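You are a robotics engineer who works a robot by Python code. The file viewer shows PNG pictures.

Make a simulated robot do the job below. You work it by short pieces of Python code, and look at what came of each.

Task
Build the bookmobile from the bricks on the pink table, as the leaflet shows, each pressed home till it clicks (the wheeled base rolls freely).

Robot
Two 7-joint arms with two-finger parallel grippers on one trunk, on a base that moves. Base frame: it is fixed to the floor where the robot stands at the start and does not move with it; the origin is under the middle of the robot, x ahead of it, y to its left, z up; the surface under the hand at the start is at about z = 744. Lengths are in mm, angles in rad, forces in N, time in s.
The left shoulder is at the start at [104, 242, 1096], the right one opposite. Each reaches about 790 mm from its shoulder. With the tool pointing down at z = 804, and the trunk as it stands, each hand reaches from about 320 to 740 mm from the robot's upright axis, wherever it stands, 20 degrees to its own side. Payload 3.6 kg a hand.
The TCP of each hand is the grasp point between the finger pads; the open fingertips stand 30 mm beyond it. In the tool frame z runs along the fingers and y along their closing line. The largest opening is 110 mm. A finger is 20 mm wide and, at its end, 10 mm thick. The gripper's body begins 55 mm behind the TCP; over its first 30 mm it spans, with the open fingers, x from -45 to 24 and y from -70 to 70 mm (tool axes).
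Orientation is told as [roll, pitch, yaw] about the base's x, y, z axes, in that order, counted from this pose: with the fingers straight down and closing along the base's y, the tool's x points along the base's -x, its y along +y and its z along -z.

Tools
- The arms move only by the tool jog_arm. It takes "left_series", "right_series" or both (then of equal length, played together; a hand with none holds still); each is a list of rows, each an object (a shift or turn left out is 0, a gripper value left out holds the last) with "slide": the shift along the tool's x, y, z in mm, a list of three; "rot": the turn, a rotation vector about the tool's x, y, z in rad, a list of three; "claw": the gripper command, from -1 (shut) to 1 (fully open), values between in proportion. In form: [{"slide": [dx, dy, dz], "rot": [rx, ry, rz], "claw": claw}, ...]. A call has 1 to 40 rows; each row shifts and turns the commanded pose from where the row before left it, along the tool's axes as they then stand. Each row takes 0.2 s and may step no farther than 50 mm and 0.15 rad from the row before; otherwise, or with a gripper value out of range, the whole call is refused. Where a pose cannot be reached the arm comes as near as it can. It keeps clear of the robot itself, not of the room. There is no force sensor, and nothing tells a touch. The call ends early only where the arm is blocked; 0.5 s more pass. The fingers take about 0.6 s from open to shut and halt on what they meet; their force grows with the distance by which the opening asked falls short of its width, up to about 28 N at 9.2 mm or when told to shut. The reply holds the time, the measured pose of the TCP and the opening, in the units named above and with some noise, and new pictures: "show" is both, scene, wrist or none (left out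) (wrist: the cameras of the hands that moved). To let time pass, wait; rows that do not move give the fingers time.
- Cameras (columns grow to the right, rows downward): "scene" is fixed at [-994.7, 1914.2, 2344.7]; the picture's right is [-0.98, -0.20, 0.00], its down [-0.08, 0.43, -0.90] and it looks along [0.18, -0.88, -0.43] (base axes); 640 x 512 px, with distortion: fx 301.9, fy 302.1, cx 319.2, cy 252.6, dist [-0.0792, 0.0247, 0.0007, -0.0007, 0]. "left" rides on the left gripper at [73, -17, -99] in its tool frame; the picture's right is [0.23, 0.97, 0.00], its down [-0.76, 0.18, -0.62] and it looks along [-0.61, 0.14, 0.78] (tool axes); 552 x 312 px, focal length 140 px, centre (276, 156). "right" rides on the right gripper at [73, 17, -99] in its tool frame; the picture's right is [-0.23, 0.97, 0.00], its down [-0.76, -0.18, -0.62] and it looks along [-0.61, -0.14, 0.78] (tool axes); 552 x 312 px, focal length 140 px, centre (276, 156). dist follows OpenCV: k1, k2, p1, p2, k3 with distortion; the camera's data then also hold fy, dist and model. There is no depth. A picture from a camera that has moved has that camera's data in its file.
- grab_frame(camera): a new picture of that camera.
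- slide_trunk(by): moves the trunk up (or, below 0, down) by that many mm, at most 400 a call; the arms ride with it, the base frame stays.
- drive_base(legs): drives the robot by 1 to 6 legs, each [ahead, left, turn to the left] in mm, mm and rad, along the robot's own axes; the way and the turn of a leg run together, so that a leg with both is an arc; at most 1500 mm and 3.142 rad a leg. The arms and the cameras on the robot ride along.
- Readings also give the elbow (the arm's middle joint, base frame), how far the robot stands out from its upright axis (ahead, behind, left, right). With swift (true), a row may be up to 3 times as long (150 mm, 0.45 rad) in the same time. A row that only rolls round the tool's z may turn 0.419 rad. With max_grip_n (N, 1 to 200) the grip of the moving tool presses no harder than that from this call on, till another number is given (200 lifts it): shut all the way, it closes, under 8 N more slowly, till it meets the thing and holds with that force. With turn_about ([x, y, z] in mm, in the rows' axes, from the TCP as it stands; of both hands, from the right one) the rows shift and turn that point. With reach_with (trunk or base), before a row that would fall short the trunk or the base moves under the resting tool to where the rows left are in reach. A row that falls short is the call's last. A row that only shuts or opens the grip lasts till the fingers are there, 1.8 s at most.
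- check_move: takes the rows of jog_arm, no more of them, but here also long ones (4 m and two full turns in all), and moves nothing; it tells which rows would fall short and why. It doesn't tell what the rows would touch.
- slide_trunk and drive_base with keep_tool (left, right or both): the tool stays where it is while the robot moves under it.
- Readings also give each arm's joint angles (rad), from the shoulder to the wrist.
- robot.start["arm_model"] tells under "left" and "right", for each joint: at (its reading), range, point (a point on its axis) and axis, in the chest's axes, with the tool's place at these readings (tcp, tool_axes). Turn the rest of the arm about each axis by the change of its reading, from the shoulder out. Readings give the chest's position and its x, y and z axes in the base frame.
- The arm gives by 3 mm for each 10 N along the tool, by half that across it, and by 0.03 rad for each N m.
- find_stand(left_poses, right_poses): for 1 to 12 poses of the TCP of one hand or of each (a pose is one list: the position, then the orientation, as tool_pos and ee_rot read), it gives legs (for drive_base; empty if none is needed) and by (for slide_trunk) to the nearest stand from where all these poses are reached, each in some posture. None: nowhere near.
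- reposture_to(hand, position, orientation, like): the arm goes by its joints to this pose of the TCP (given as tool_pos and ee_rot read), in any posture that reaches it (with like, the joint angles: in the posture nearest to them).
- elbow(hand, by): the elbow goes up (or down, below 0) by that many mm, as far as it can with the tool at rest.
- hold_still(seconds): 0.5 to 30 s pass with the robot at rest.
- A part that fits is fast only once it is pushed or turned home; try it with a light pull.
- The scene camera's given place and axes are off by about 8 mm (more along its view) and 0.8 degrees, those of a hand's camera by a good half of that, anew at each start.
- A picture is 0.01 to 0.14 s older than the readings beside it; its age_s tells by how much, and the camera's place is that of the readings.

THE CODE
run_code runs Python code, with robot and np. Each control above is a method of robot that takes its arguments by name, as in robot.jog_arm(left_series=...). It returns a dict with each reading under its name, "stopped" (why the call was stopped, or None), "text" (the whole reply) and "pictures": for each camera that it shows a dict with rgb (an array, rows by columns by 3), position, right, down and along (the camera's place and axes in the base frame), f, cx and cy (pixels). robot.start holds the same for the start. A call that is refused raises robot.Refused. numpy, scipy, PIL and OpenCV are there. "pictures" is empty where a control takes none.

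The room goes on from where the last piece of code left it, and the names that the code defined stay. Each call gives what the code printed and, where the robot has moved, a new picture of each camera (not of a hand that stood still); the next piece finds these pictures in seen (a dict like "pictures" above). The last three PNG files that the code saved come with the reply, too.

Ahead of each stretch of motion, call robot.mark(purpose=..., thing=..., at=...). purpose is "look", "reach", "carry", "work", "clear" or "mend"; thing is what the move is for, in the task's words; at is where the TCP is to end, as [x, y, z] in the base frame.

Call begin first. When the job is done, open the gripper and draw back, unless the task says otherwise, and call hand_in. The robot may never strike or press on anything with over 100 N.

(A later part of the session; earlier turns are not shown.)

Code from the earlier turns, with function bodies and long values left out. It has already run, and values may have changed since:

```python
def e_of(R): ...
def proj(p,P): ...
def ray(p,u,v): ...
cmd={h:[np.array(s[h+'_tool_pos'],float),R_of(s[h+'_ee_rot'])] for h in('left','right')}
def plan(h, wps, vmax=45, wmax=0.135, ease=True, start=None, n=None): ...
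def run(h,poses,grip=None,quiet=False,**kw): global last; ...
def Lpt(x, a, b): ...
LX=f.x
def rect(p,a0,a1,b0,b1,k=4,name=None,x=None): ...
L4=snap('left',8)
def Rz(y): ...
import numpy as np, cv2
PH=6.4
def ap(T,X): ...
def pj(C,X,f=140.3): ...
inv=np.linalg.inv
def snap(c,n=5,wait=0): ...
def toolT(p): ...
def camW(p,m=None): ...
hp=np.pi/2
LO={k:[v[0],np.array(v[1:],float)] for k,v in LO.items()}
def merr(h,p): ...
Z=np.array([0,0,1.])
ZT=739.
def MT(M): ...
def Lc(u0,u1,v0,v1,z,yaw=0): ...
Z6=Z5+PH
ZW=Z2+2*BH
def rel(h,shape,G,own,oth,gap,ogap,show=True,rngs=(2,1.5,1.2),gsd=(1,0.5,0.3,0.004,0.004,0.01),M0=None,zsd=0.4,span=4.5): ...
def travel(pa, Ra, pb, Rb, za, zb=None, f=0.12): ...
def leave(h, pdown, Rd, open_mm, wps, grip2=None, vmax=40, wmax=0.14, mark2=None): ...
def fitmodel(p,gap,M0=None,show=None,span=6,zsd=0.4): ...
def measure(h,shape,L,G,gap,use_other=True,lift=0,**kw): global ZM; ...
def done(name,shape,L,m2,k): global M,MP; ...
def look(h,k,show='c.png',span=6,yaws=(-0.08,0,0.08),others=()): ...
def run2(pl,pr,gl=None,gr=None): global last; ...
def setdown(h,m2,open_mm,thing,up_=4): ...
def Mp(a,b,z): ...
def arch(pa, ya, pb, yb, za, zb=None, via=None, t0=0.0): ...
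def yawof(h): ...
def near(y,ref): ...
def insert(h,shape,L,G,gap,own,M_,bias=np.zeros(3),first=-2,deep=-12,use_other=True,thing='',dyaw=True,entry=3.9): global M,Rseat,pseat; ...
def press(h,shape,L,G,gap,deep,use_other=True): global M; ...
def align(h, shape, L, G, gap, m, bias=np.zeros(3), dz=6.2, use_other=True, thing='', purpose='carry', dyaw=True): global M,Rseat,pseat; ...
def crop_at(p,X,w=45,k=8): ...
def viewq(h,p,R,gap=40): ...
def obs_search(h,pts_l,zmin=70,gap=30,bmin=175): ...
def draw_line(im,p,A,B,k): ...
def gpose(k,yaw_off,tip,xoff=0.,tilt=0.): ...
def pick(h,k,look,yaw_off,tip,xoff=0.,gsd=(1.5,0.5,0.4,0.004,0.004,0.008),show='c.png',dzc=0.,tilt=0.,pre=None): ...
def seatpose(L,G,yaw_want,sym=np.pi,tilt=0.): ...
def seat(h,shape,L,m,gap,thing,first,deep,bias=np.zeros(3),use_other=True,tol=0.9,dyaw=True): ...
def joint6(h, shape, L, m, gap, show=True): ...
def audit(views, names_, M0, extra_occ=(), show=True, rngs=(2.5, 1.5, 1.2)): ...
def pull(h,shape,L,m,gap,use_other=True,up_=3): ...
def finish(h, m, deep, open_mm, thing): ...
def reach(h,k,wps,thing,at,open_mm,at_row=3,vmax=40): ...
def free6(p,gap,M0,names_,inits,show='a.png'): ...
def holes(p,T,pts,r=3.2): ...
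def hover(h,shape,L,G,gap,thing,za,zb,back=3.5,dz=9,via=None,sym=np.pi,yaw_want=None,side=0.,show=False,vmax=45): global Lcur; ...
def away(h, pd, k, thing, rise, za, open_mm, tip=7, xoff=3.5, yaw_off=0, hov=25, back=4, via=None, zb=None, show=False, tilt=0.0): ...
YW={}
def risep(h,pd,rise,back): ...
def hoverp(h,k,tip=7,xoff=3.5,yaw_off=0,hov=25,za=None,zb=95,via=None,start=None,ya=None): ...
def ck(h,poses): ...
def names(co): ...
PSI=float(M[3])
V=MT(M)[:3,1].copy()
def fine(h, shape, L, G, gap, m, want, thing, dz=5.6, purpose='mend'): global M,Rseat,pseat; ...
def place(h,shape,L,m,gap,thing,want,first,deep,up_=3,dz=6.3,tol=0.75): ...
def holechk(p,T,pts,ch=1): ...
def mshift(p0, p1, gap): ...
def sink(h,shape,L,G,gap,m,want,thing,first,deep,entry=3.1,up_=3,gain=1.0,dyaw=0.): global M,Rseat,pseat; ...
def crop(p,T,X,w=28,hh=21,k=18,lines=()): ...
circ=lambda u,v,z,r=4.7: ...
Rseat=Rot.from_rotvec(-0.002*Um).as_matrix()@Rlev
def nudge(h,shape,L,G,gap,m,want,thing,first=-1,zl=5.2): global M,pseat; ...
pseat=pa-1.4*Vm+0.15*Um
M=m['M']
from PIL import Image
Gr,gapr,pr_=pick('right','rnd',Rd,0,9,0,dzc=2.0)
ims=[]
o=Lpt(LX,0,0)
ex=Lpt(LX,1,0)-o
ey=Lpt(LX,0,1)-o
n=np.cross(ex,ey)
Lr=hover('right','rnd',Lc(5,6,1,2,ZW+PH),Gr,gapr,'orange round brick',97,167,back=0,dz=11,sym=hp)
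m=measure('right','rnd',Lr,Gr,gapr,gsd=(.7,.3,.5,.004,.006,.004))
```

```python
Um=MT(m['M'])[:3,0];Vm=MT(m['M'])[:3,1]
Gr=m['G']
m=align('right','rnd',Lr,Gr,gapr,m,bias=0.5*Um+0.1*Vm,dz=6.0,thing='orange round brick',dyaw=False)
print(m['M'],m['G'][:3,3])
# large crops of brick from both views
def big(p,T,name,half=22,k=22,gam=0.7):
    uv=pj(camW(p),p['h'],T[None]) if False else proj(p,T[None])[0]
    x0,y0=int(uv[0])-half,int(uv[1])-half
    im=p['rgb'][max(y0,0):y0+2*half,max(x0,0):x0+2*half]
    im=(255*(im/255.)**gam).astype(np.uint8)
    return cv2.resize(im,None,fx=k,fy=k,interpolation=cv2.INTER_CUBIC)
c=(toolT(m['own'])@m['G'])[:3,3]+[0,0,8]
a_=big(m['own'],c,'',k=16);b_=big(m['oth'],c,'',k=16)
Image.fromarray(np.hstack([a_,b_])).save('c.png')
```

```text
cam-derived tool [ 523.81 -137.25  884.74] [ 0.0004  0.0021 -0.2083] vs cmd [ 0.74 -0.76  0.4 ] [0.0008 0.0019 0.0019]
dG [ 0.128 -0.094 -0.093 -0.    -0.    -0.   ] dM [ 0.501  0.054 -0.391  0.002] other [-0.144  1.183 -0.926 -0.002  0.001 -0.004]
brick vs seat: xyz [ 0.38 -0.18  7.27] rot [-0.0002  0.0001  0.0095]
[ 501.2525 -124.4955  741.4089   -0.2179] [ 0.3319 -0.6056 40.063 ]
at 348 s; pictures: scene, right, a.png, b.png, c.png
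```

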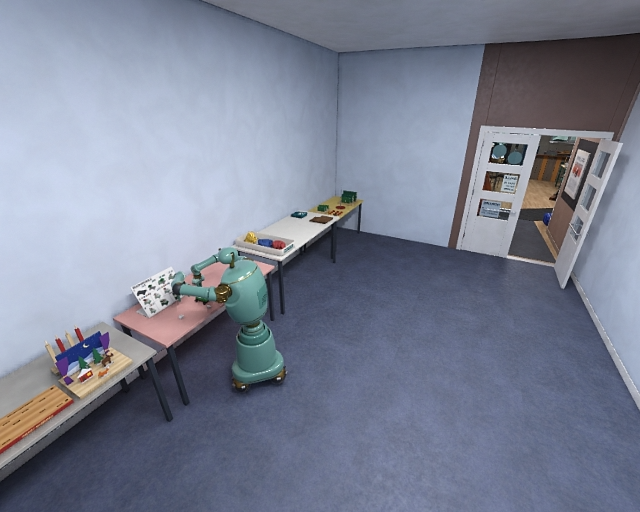

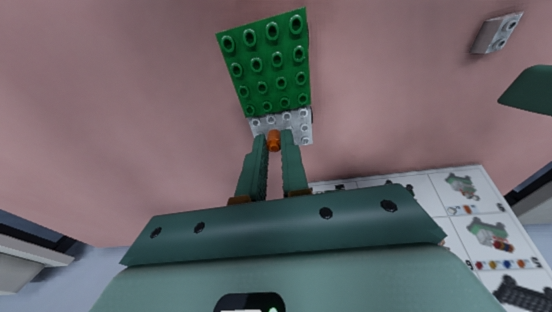

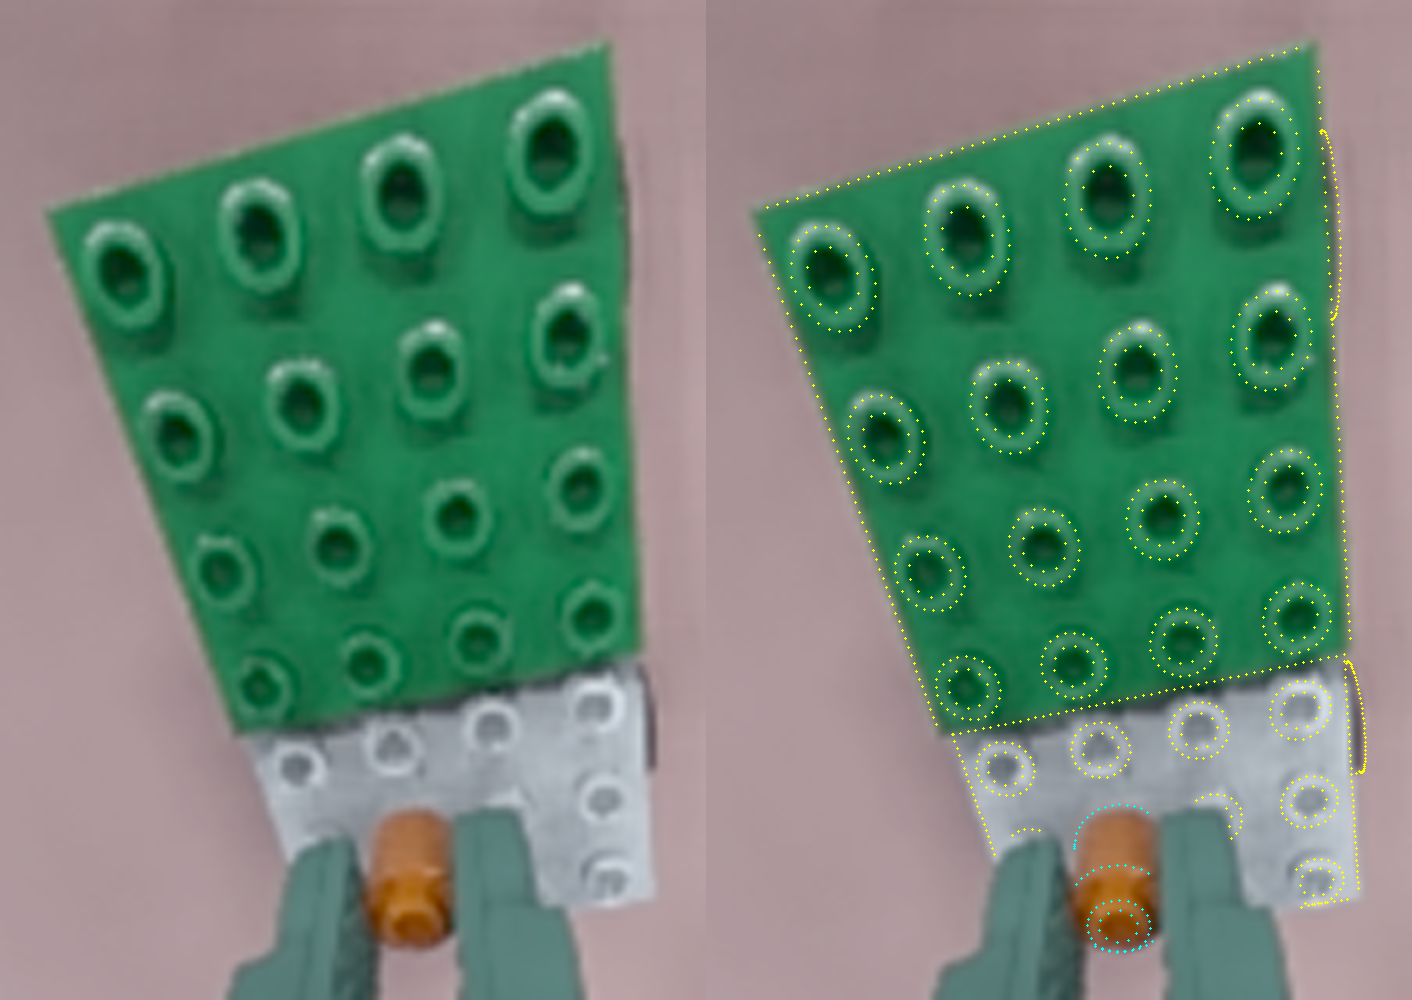

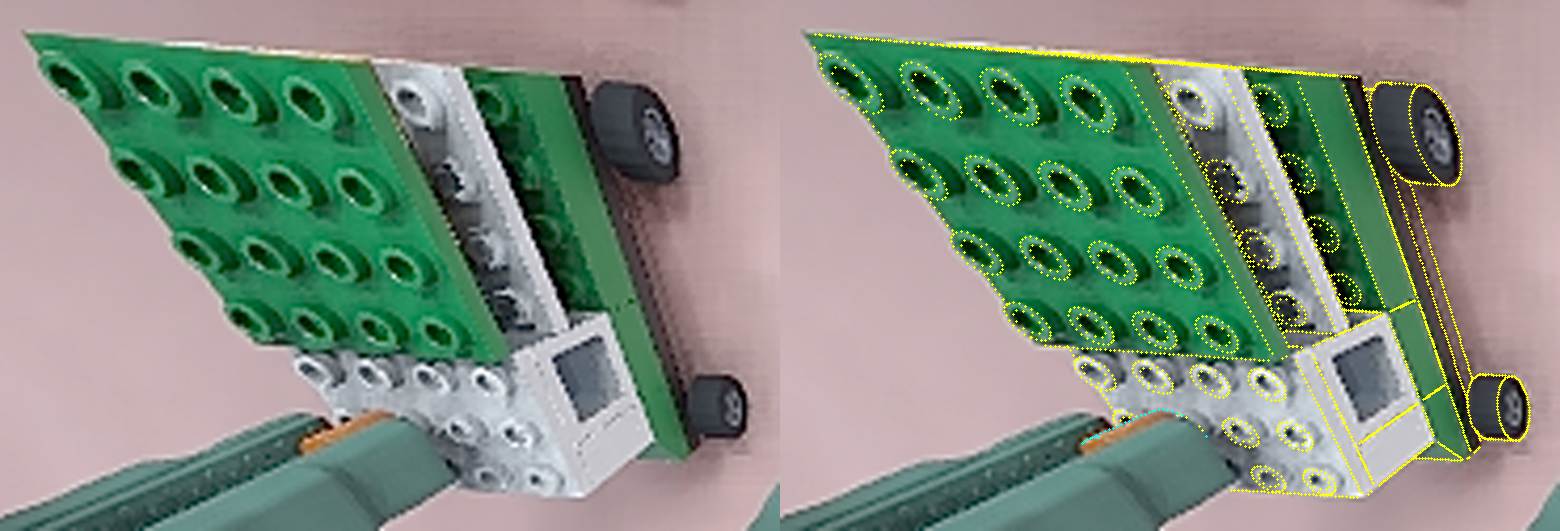

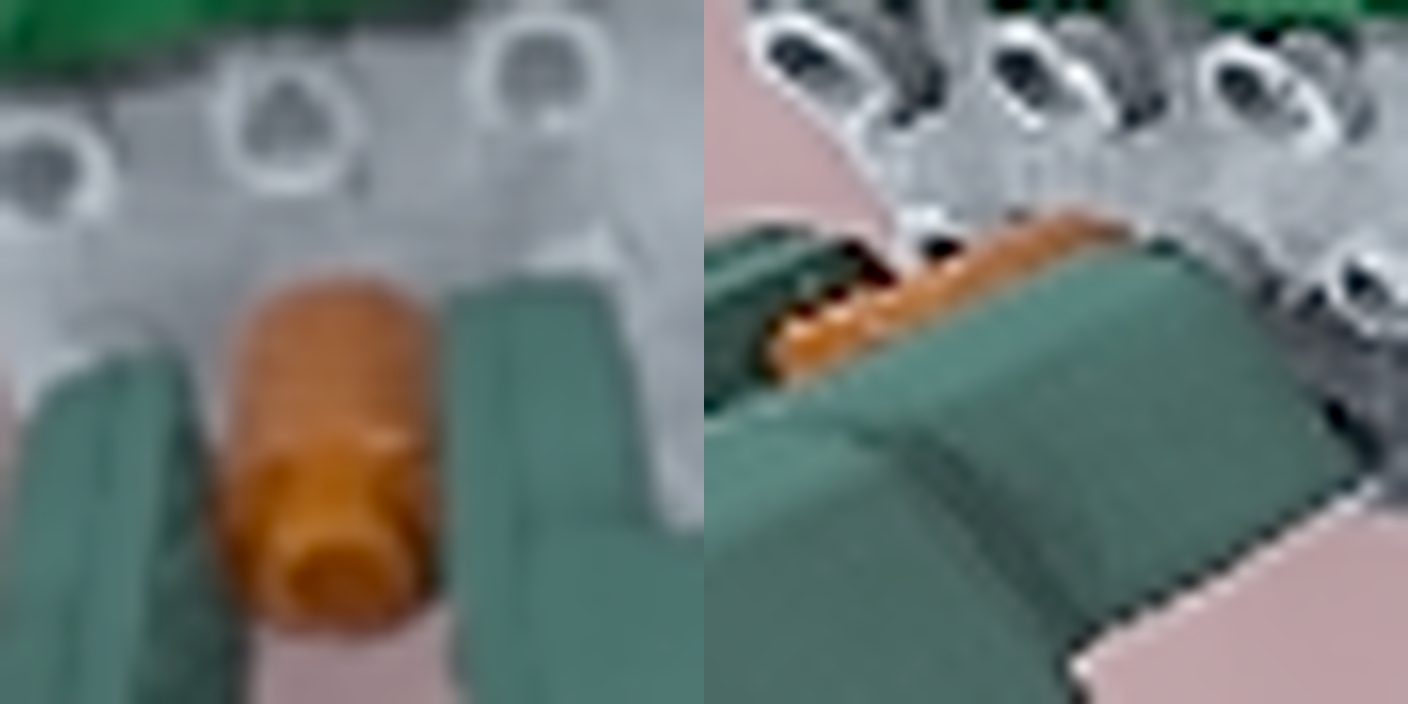

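```python
Gr=m['G']
m,m2,ok=sink('right','rnd',Lr,Gr,gapr,m,(0.3,0.05),'orange round brick',first=0.5,deep=-6,entry=3.1,up_=2.5)
print(ok)
```

```text
cam-derived tool [ 523.65 -136.12  881.89] [ 0.0013 -0.0002 -0.2084] vs cmd [0.6  0.14 4.32] [ 0.0012 -0.0005  0.0018]
dG [ 0.015  0.007 -0.141 -0.    -0.003 -0.   ] dM [ 0.106  0.388 -0.383  0.001] other [-0.275  1.567 -0.94  -0.002  0.002 -0.005]
brick vs seat: xyz [0.05 0.53 4.56] rot [ 0.001  -0.0056  0.0089]
force 14.4
NOT ENTERED
False
at 349 s; pictures: scene, a.png, b.png
```

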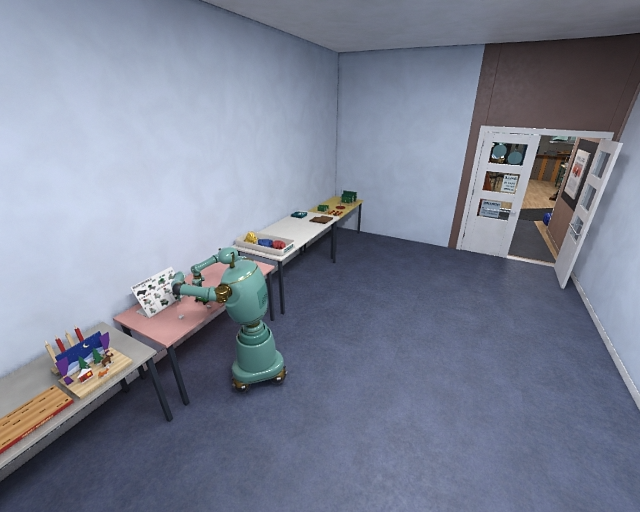

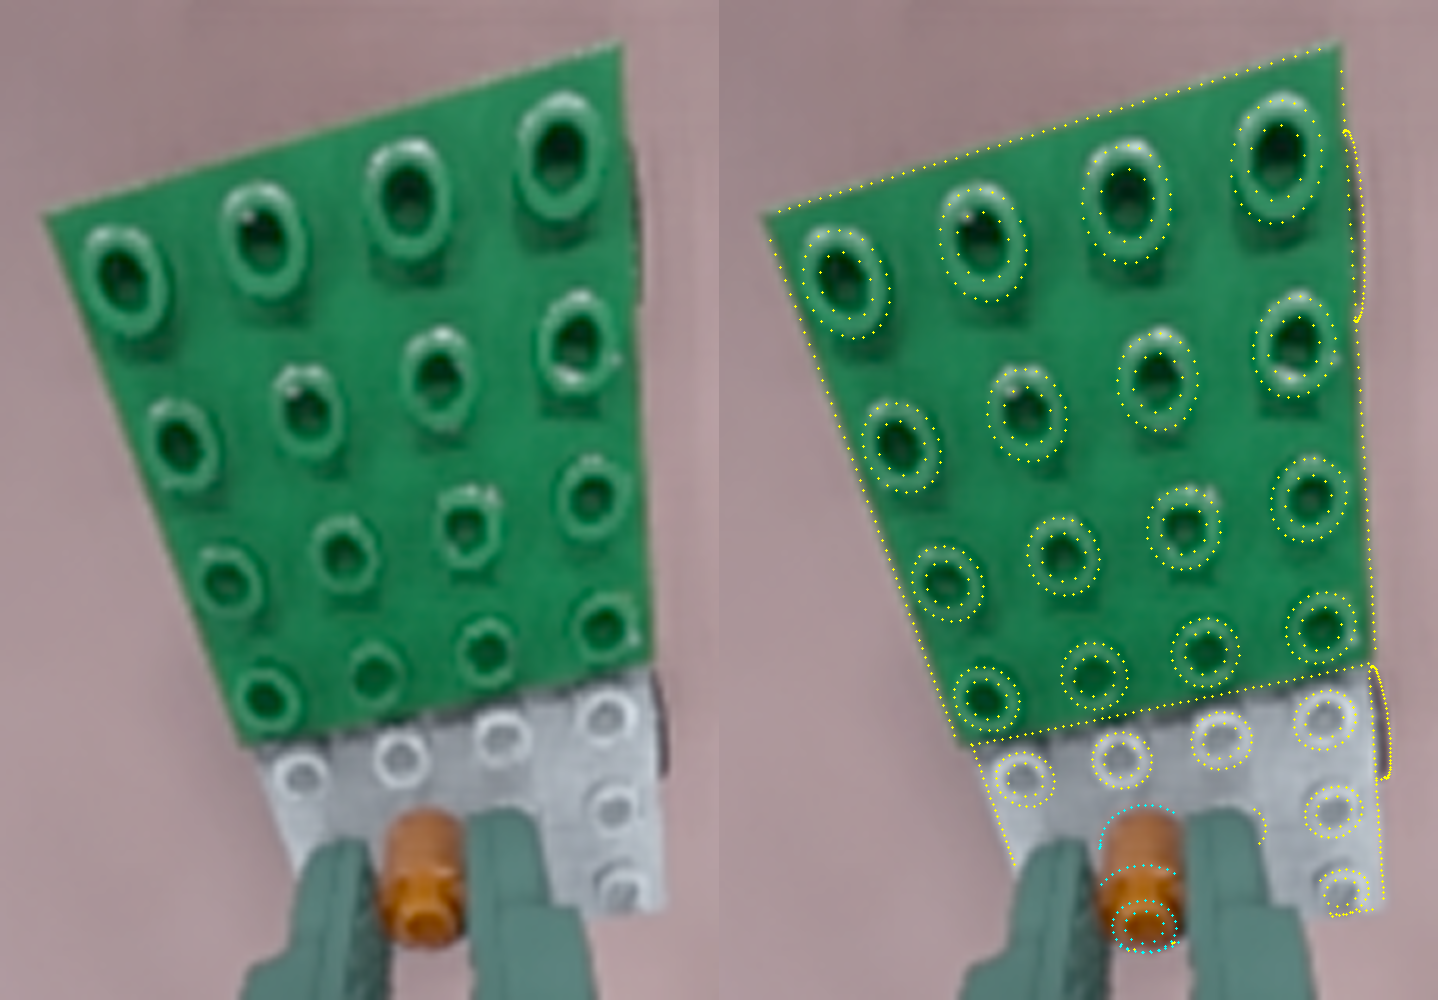

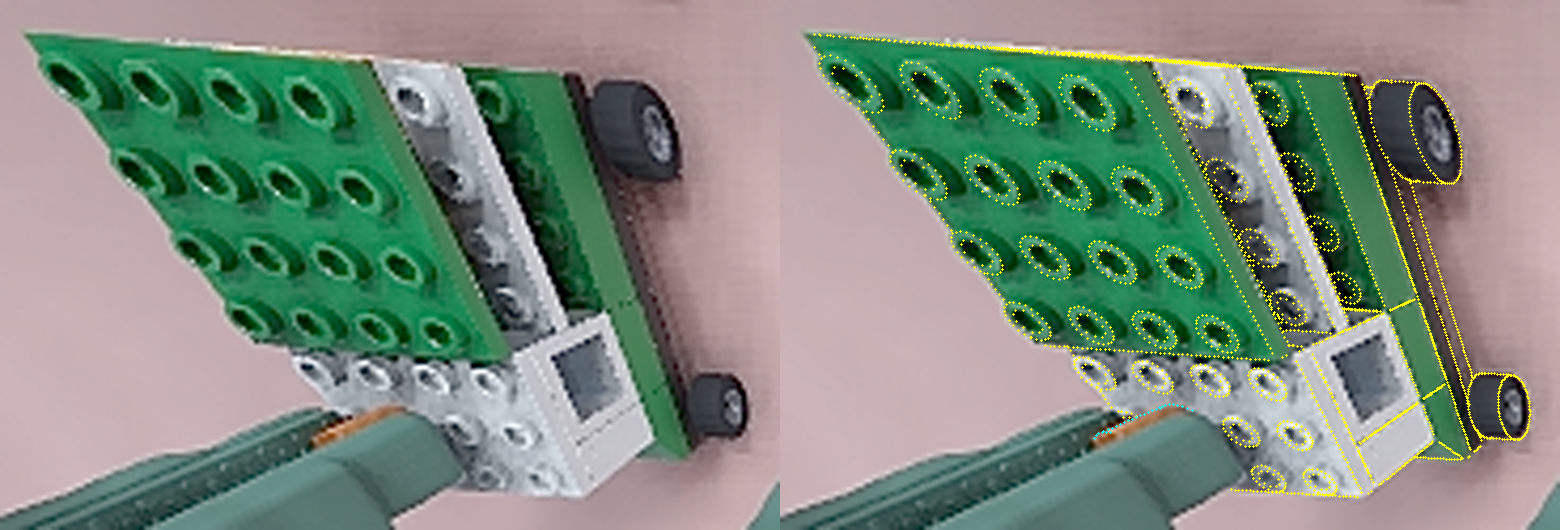

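```python
h='right';Um=MT(M)[:3,0];Vm=MT(M)[:3,1]
robot.mark(purpose='mend',thing='orange round brick',at=(pseat-1.0*Vm).tolist())
p0=pseat.copy()
run(h,[(p0+2.2*Z-0.3*Vm,Rseat),(p0+2.6*Z-0.7*Vm,Rseat),(p0+2.6*Z-1.1*Vm,Rseat),(p0+2.2*Z-1.1*Vm,Rseat)],quiet=True)
pseat=p0-1.1*Vm
m=measure(h,'rnd',Lr,Gr,gapr,True,gsd=(.3,.2,.5,.004,.004,.004),rngs=(3,2,1.5,1.2));print(m['force'])
```

```text
 cam-derived tool [ 523.31 -136.87  880.48] [ 0.0002  0.0016 -0.2096] vs cmd [0.5  0.47 1.21] [0.0005 0.0015 0.0006]
dG [-0.092  0.002 -0.176 -0.    -0.001 -0.   ] dM [-0.346 -0.07  -0.272 -0.002] other [-0.459  1.421 -0.83  -0.002  0.001 -0.005]
brick vs seat: xyz [ 0.24 -0.13  3.06] rot [-0.0002 -0.0009  0.0099]
4.028969489031246
at 350 s; pictures: scene, a.png, b.png
```

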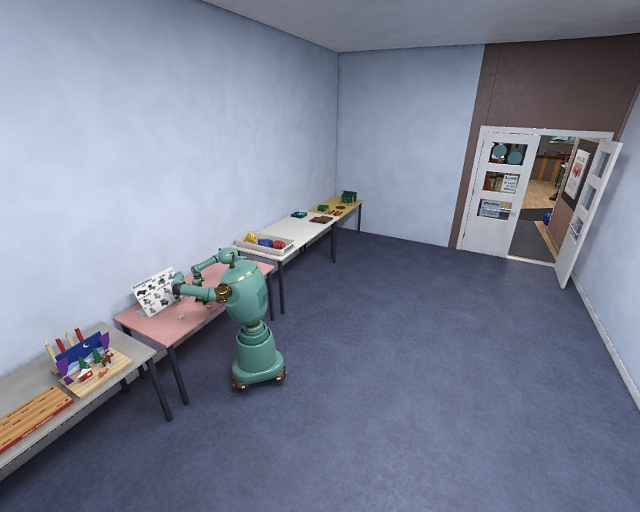

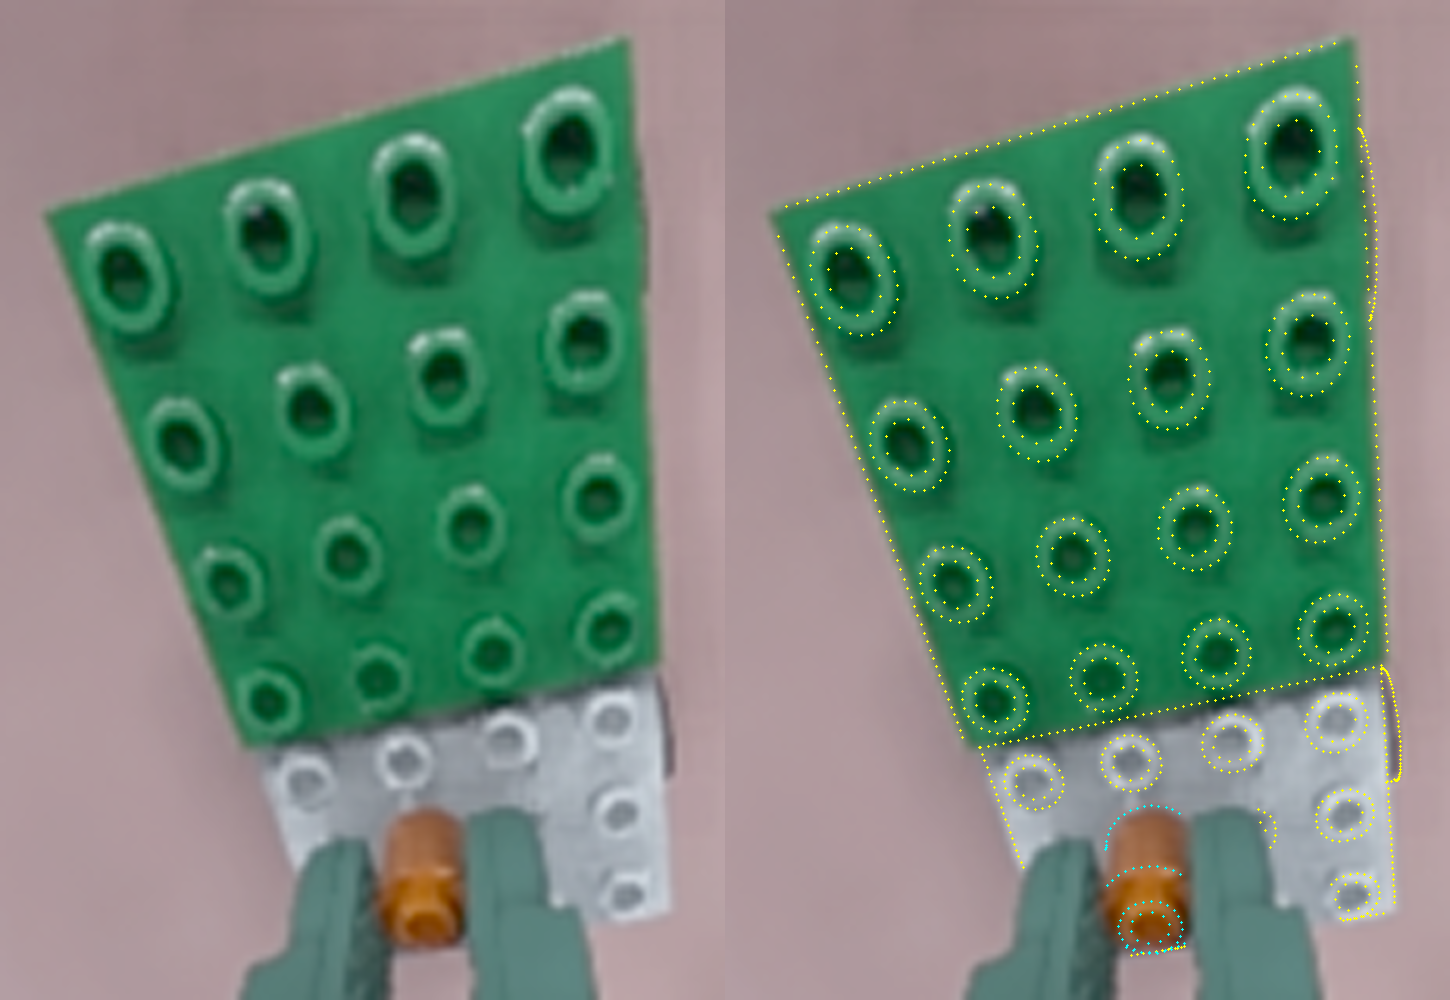

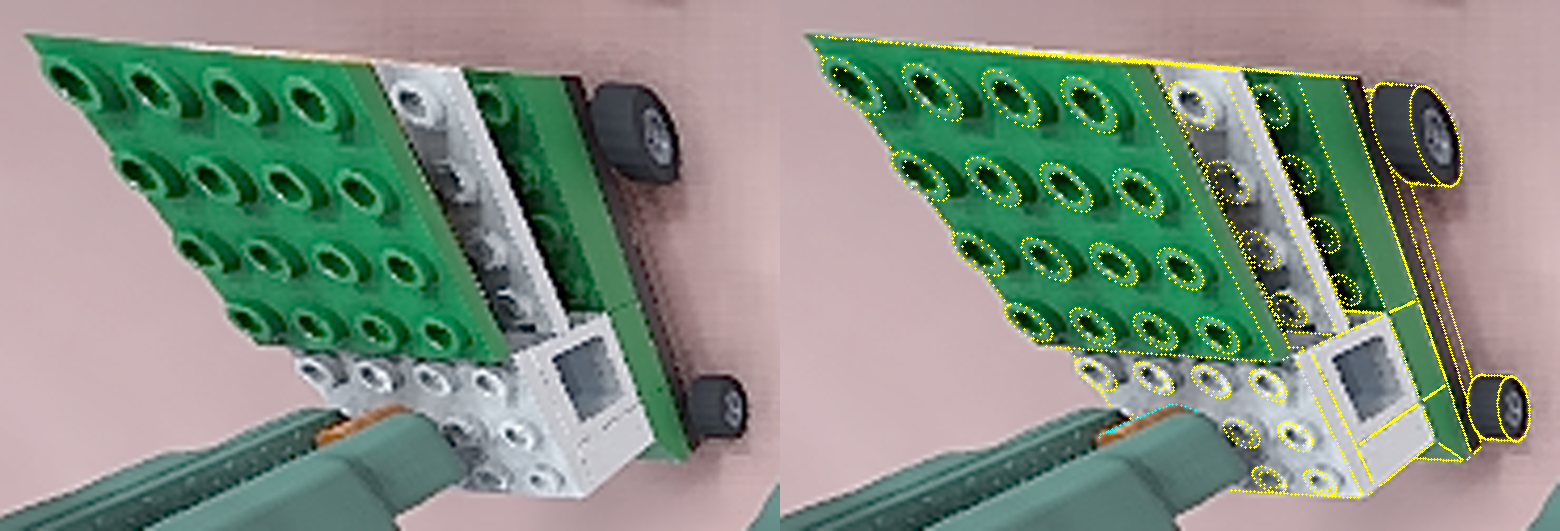

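```python
robot.mark(purpose='work',thing='orange round brick',at=pseat.tolist())
pseat=pseat+0.3*Vm
M=m['M'].copy()
m=press(h,'rnd',Lr,Gr,gapr,-6)
if m['v'][2]<0.9:
    m2,ok=pull(h,'rnd',Lr,m,gapr,up_=2.5);print(ok)
```

```text
cam-derived tool [ 524.29 -136.81  877.18] [ 0.0005 -0.0013 -0.2098] vs cmd [1.41 0.23 6.11] [ 0.0002 -0.0013  0.0004]
dG [-0.022  0.039 -0.57  -0.    -0.004 -0.   ] dM [ 1.101  0.064 -0.681  0.001] other [ 0.759  0.329 -1.095 -0.002  0.003 -0.005]
brick vs seat: xyz [ 0.17 -0.14  0.57] rot [ 0.     -0.0069  0.0085]
force 20.4
 cam-derived tool [ 522.8  -137.52  879.22] [ 0.0008  0.0022 -0.2086] vs cmd [-0.09 -0.48 -0.35] [0.0013 0.002  0.0016]
dG [-0.28   0.035  0.18  -0.    -0.003 -0.   ] dM [-1.499 -0.468 -1.677 -0.01 ] other [-0.457  0.728 -1.425  0.001  0.015  0.001]
brick vs seat: xyz [ 0.43 -0.13  1.11] rot [ 0.0007 -0.0028  0.0194]
model [ 1.235 -0.158  0.725 -0.003 -0.026  0.   ] joint [ 0.053  0.018  0.989  0.001 -0.001 -0.   ] other [ 0.581  0.174 -0.888 -0.008 -0.006 -0.001]
pull: hand rose by 2.04 model by 0.75 holds
True
at 352 s; pictures: scene, a.png, b.png
```

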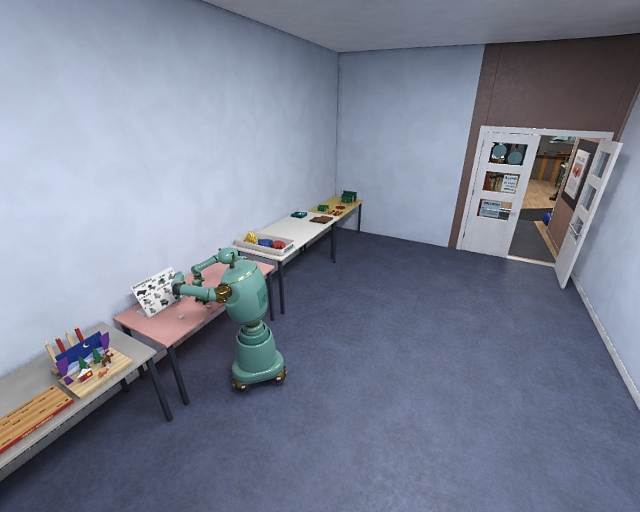

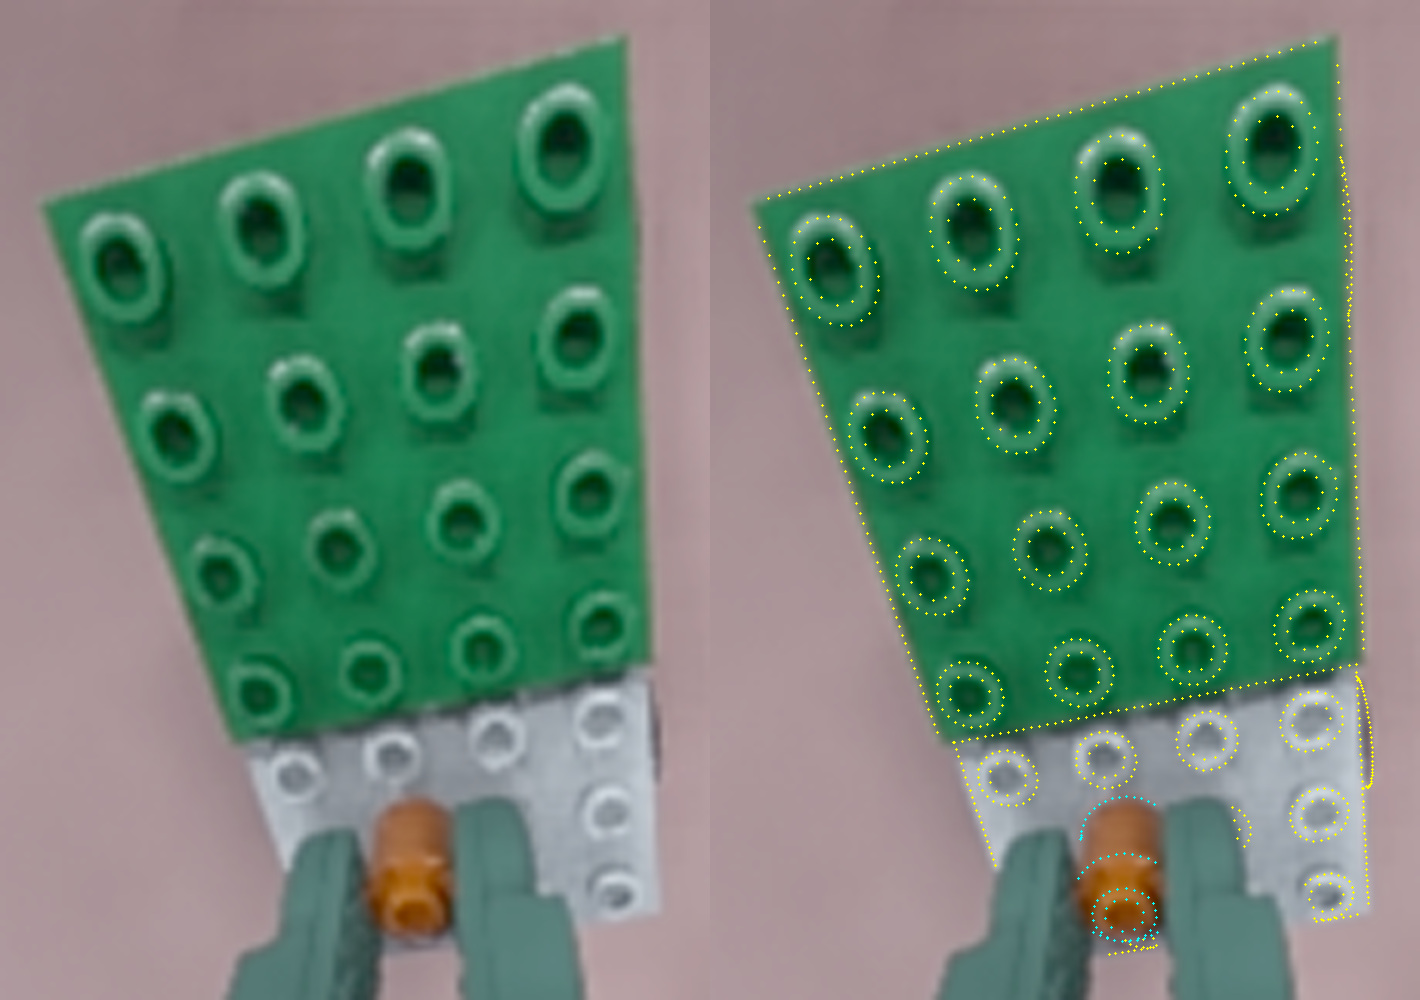

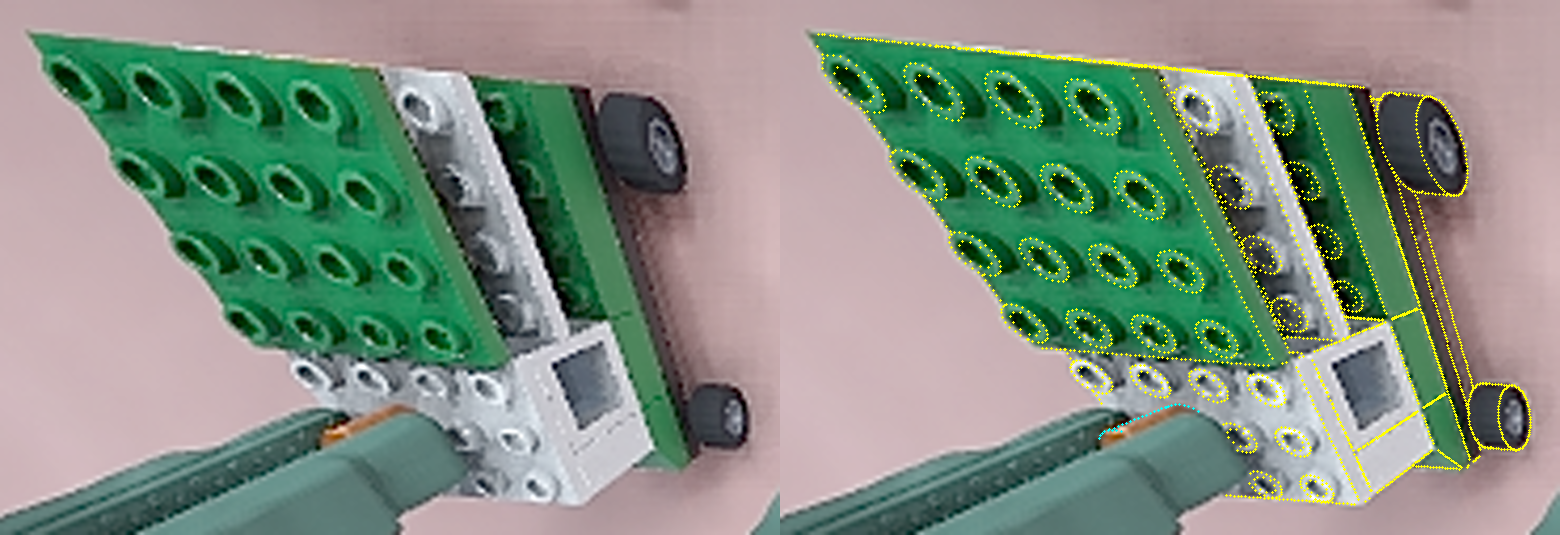

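```python
merr('left',snap('left',4))
print(PSI,M)
for k in('ws1','ws2'): print(k,ap(inv(MT(M)),np.r_[LO[k][1][:2],ZT]).round(1),LO[k][1][2]-M[3])
print(YW)
```

```text
 cam-derived tool [548.72  60.71 913.18] [ 0.0005 -0.0051 -0.3769] vs cmd [1.12 1.21 3.12] [-0.0014 -0.0049  0.0056]
-0.23239988232420014 [ 502.1132 -124.1135  741.1185   -0.2183]
ws1 [ -5.8 272.6   0.9] 1.6053553009564085
ws2 [-118.4   52.     0.9] -1.8128598475837658
{'right': np.float64(-0.2), 'left': np.float64(0.14778960155399112)}
at 352 s; pictures: none, as the robot has not moved
```

```python
h='right'
pd=finish(h,m,-7,32,'orange round brick')
done('RND','rnd',Lr,m,'rnd')
pr_=risep(h,pd,30,0)
pobs=Mp(20,-190,160);Robs=Rz(PSI+0.15)
pr_+=plan(h,[(pr_[-1][0]+6*Z-22*V,Rz(-0.19)),(pobs+6*Z+30*V,Robs),(pobs,Robs)],42,0.135,start=pr_[-1])
pl_,pg=hoverp('left','ws1',tip=9,xoff=0,yaw_off=-np.pi,hov=25,za=165,zb=95,ya=-0.382)
for p_,R_ in pr_: print('R',ap(inv(MT(M)),p_).round(1),round(e_of(R_)[2],2))
for p_,R_ in pl_: print('L',ap(inv(MT(M)),p_).round(1),round(e_of(R_)[2],2))
robot.mark(purpose='reach',thing='first white slope',at=pg.tolist())
run2(pl_,pr_,gl={3:56});YW['left']=LO['ws1'][1][2]-np.pi
Lw=look('left','ws1');print(LO['ws1'])
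```

```text
R [ 23.1  -8.1 139.5] -0.21
R [ 23.1  -8.1 151.5] -0.21
R [ 23.1  -8.1 165. ] -0.21
R [ 22.9 -23.9 169.3] -0.2
R [ 21.7 -58.3 170. ] -0.17
R [ 20.1 -99.1 168.5] -0.13
R [  18.5 -139.9  167. ] -0.1
R [  17.5 -174.3  163.5] -0.08
R [  17.3 -190.3  160.3] -0.08
L [  4.3 192.1 167.3] -0.43
L [  3.5 198.6 165.4] -0.54
L [  2.5 206.2 157.5] -0.66
L [  1.6 213.8 149.1] -0.79
L [  0.6 221.3 140.7] -0.91
L [ -0.3 228.9 132.4] -1.04
L [ -1.3 236.5 124. ] -1.16
L [ -2.2 244.1 115.7] -1.29
L [ -3.2 251.6 107.3] -1.41
L [ -4.1 259.2  98.9] -1.54
L [ -5.1 266.8  90.2] -1.66
L [ -5.8 272.6  79.8] -1.75
L [ -5.8 272.6  64.3] -1.75
left [557.2, 144.1, 808.3] [0.006, 0.0, -1.748] gap 55.7 err [1.7 0.9 2.2] [-0.001 -0.006  0.007]
right [479.1, -313.9, 903.3] [0.002, 0.0, -0.081] gap 32.2 err [ 1.3 -0.3  1.2] [ 0.002 -0.     0.001]
 cam-derived tool [555.57 143.66 807.78] [ 0.0052  0.0001 -1.7493] vs cmd [0.08 0.42 1.72] [-0.0008 -0.0051  0.0052]
fit [555.712, 142.962, 1.395, 742.06] 
 sd [0.157, 0.164, 0.013, 0.01] 
 n,med [(149, 0.2)]
['s2', array([555.7124, 142.9623,   1.3954])]
at 357 s; pictures: scene, right, left, c.png
```

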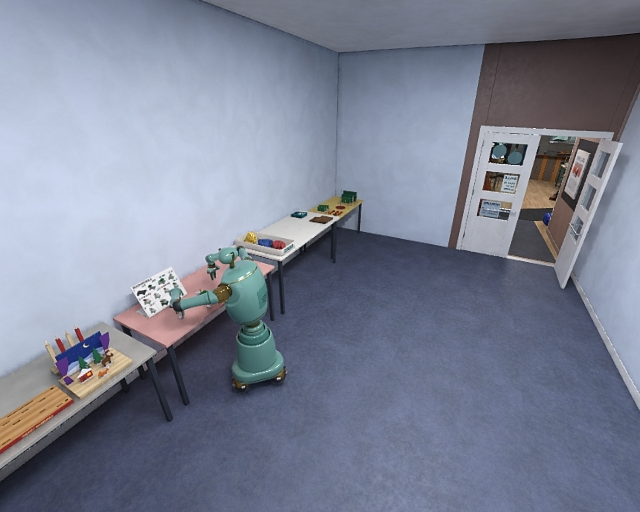

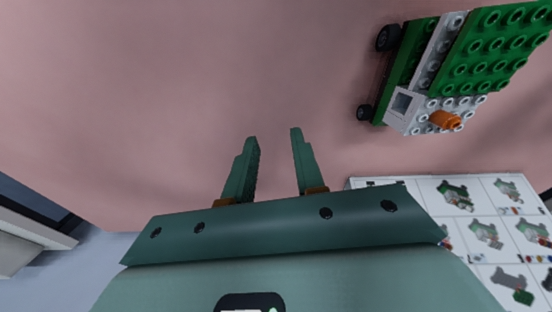

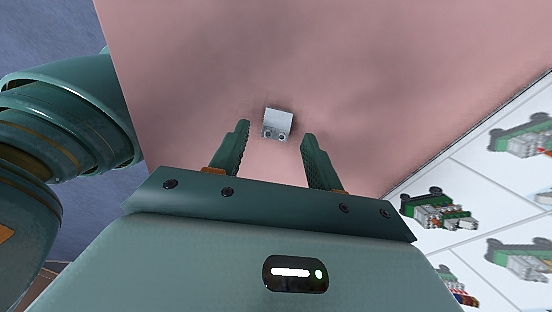

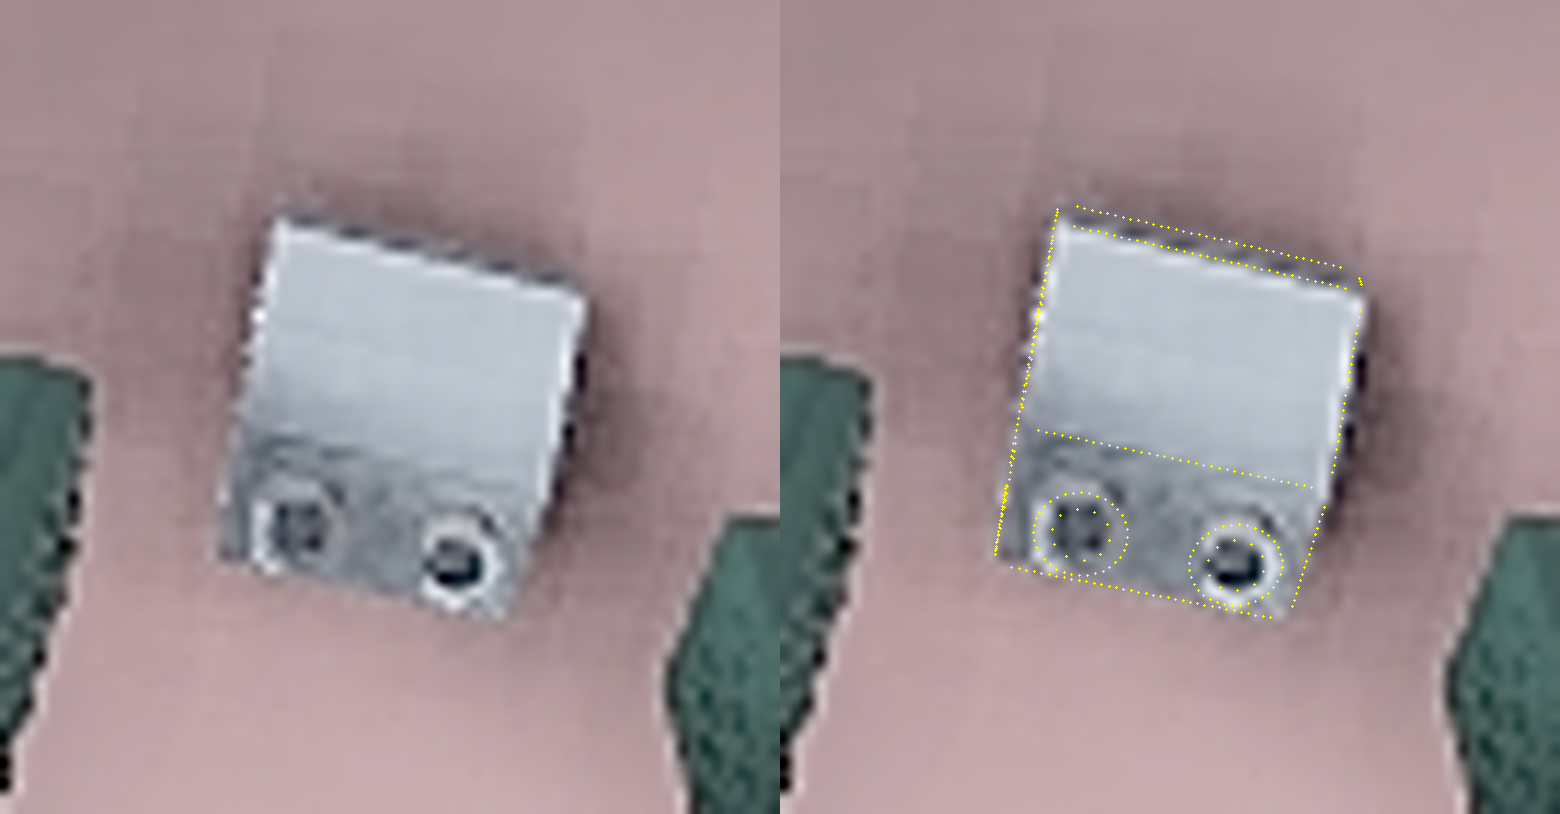

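```python
robot.mark(purpose='reach',thing='first white slope',at=gpose('ws1',-np.pi,9,0)[0].tolist())
G1,gap1,p1_=pick('left','ws1',Lw,-np.pi,9,0,dzc=-1.6)
print(G1.round(3),gap1)
Ls1=hover('left','s2',Lc(2,4,1,3,Z6,np.pi),G1,gap1,'first white slope',100,172,back=0,dz=10,sym=2*np.pi,show=True)
print(Ls1.round(2))
```

```text
left [555.5, 142.7, 782.1] [0.002, 0.001, -1.74] gap 30.4 err [-0.2  0.1  2.6] [ 0.001 -0.002  0.006]
 cam-derived tool [555.31 142.95 782.43] [ 0.003   0.0003 -1.742 ] vs cmd [-0.35  0.31  2.97] [-0.0002 -0.003   0.0042]
fit [-0.529, -0.07, 0.024, -0.0, 0.0, 0.001] 
 sd [0.232, 0.229, 0.368, 0.004, 0.004, 0.007] 
 n,med [(110, 0.22)]
in hand [-0.49 -0.07 40.39]
[[ 1.     0.001 -0.    -0.493]
 [ 0.001 -1.     0.001 -0.069]
 [-0.    -0.001 -1.    40.393]
 [ 0.     0.     0.     1.   ]] 30.4
[ -5.5 272.   54.5] -1.75
[ -5.5 270.9  89. ] -1.74
[ -6.5 248.4 102. ] -1.61
[ -7.4 226.  108.8] -1.49
[ -8.3 203.5 115.7] -1.36
[ -9.2 181.  122.5] -1.23
[-10.1 158.5 129.4] -1.11
[-11.  136.1 136.3] -0.98
[-11.9 113.6 143.1] -0.86
[-12.8  91.1 150. ] -0.73
[-13.7  68.6 156.8] -0.6
[-14.6  46.2 163.7] -0.48
[-15.4  27.  169.5] -0.37
[-15.6  21.3 171.3] -0.34
[-16.1   9.9 166.8] -0.27
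[-16.5   0.1 158.8] -0.22
[-16.5   0.1 152.8] -0.22
[[ -1.   -0.    0.  -16. ]
 [  0.   -1.    0.    0. ]
 [  0.    0.    1.  102.4]
 [  0.    0.    0.    1. ]]
at 360 s; pictures: scene, left, c.png
```

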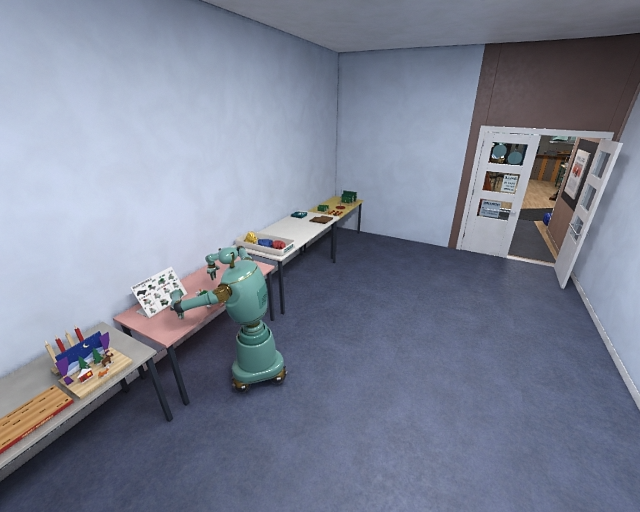

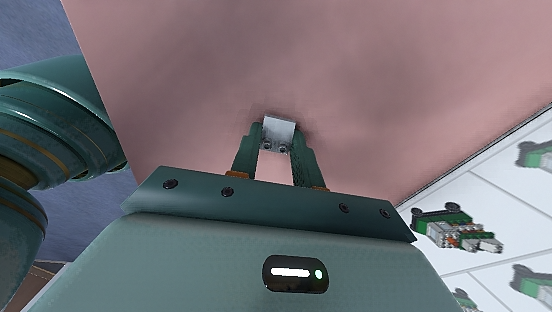

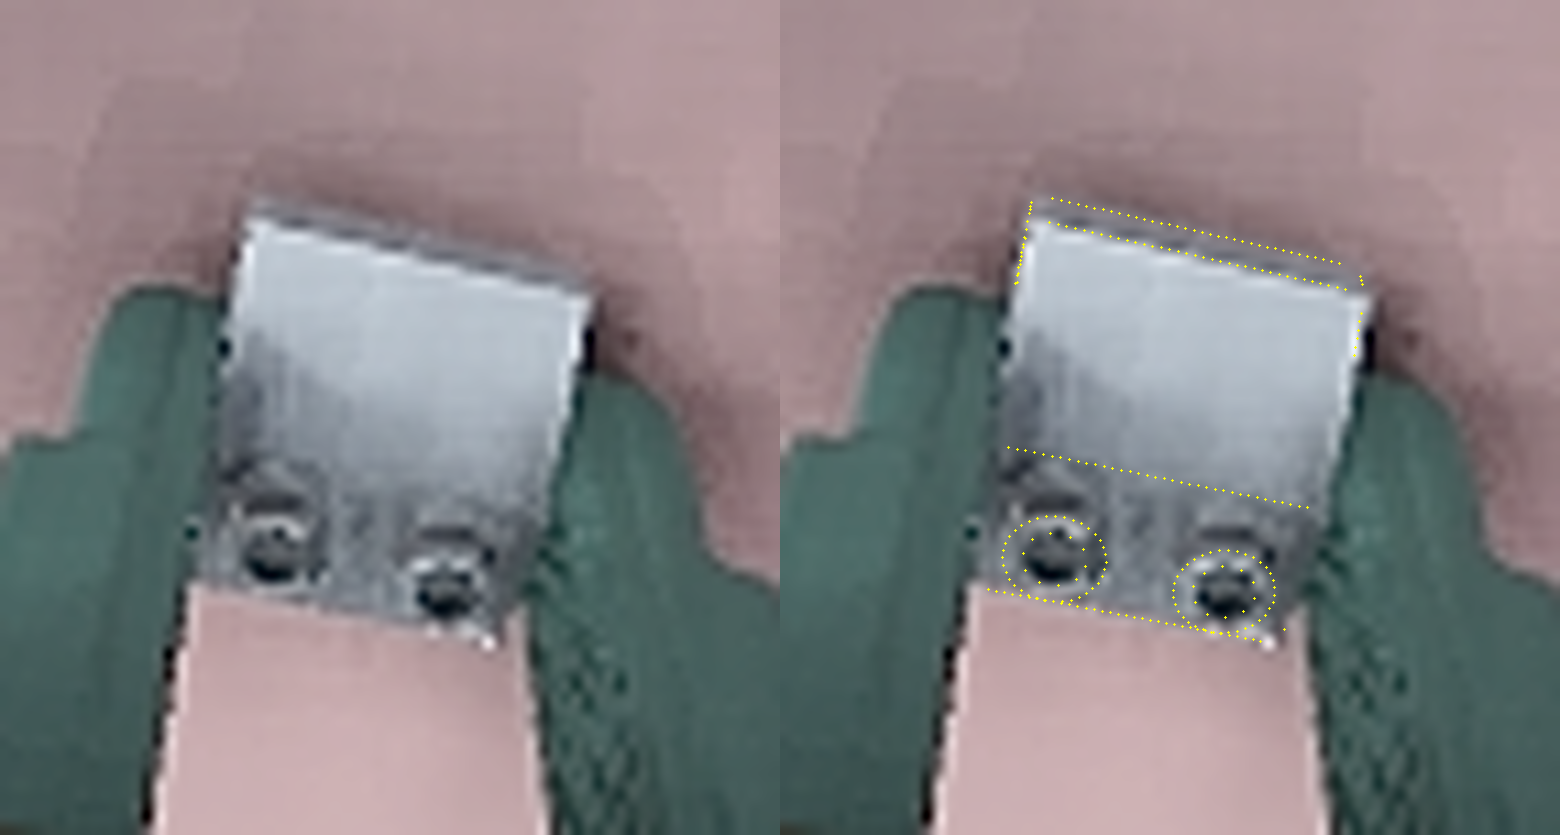

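```python
cmd['left'][0][2]+=2.0
h='left'
Ls1=hover(h,'s2',Lc(2,4,1,3,Z6,np.pi),G1,gap1,'first white slope',102,172,back=0,dz=9,sym=2*np.pi)
m=measure(h,'s2',Ls1,G1,gap1,gsd=(.7,.3,.5,.004,.006,.004))
print(m['M'])
```

```text
left [486.7, -120.8, 896.2] [-0.004, -0.012, -0.213] gap 30.4 err [ 0.7 -0.3  2.6] [-0.006 -0.011  0.004]
 cam-derived tool [ 486.48 -120.46  895.13] [-0.0042 -0.0096 -0.2122] vs cmd [0.45 0.01 1.54] [-0.0062 -0.0085  0.0052]
dG [ 0.64   0.047 -0.679  0.     0.003  0.   ] dM [-2.23   0.74   0.681 -0.001] other [-1.003 -0.103  1.275  0.006  0.001  0.004]
brick vs seat: xyz [-2.5   0.26 10.54] rot [0.0056 0.0067 0.006 ]
[ 499.8828 -123.3737  742.4805   -0.2193]
at 364 s; pictures: scene, left, a.png, b.png
```

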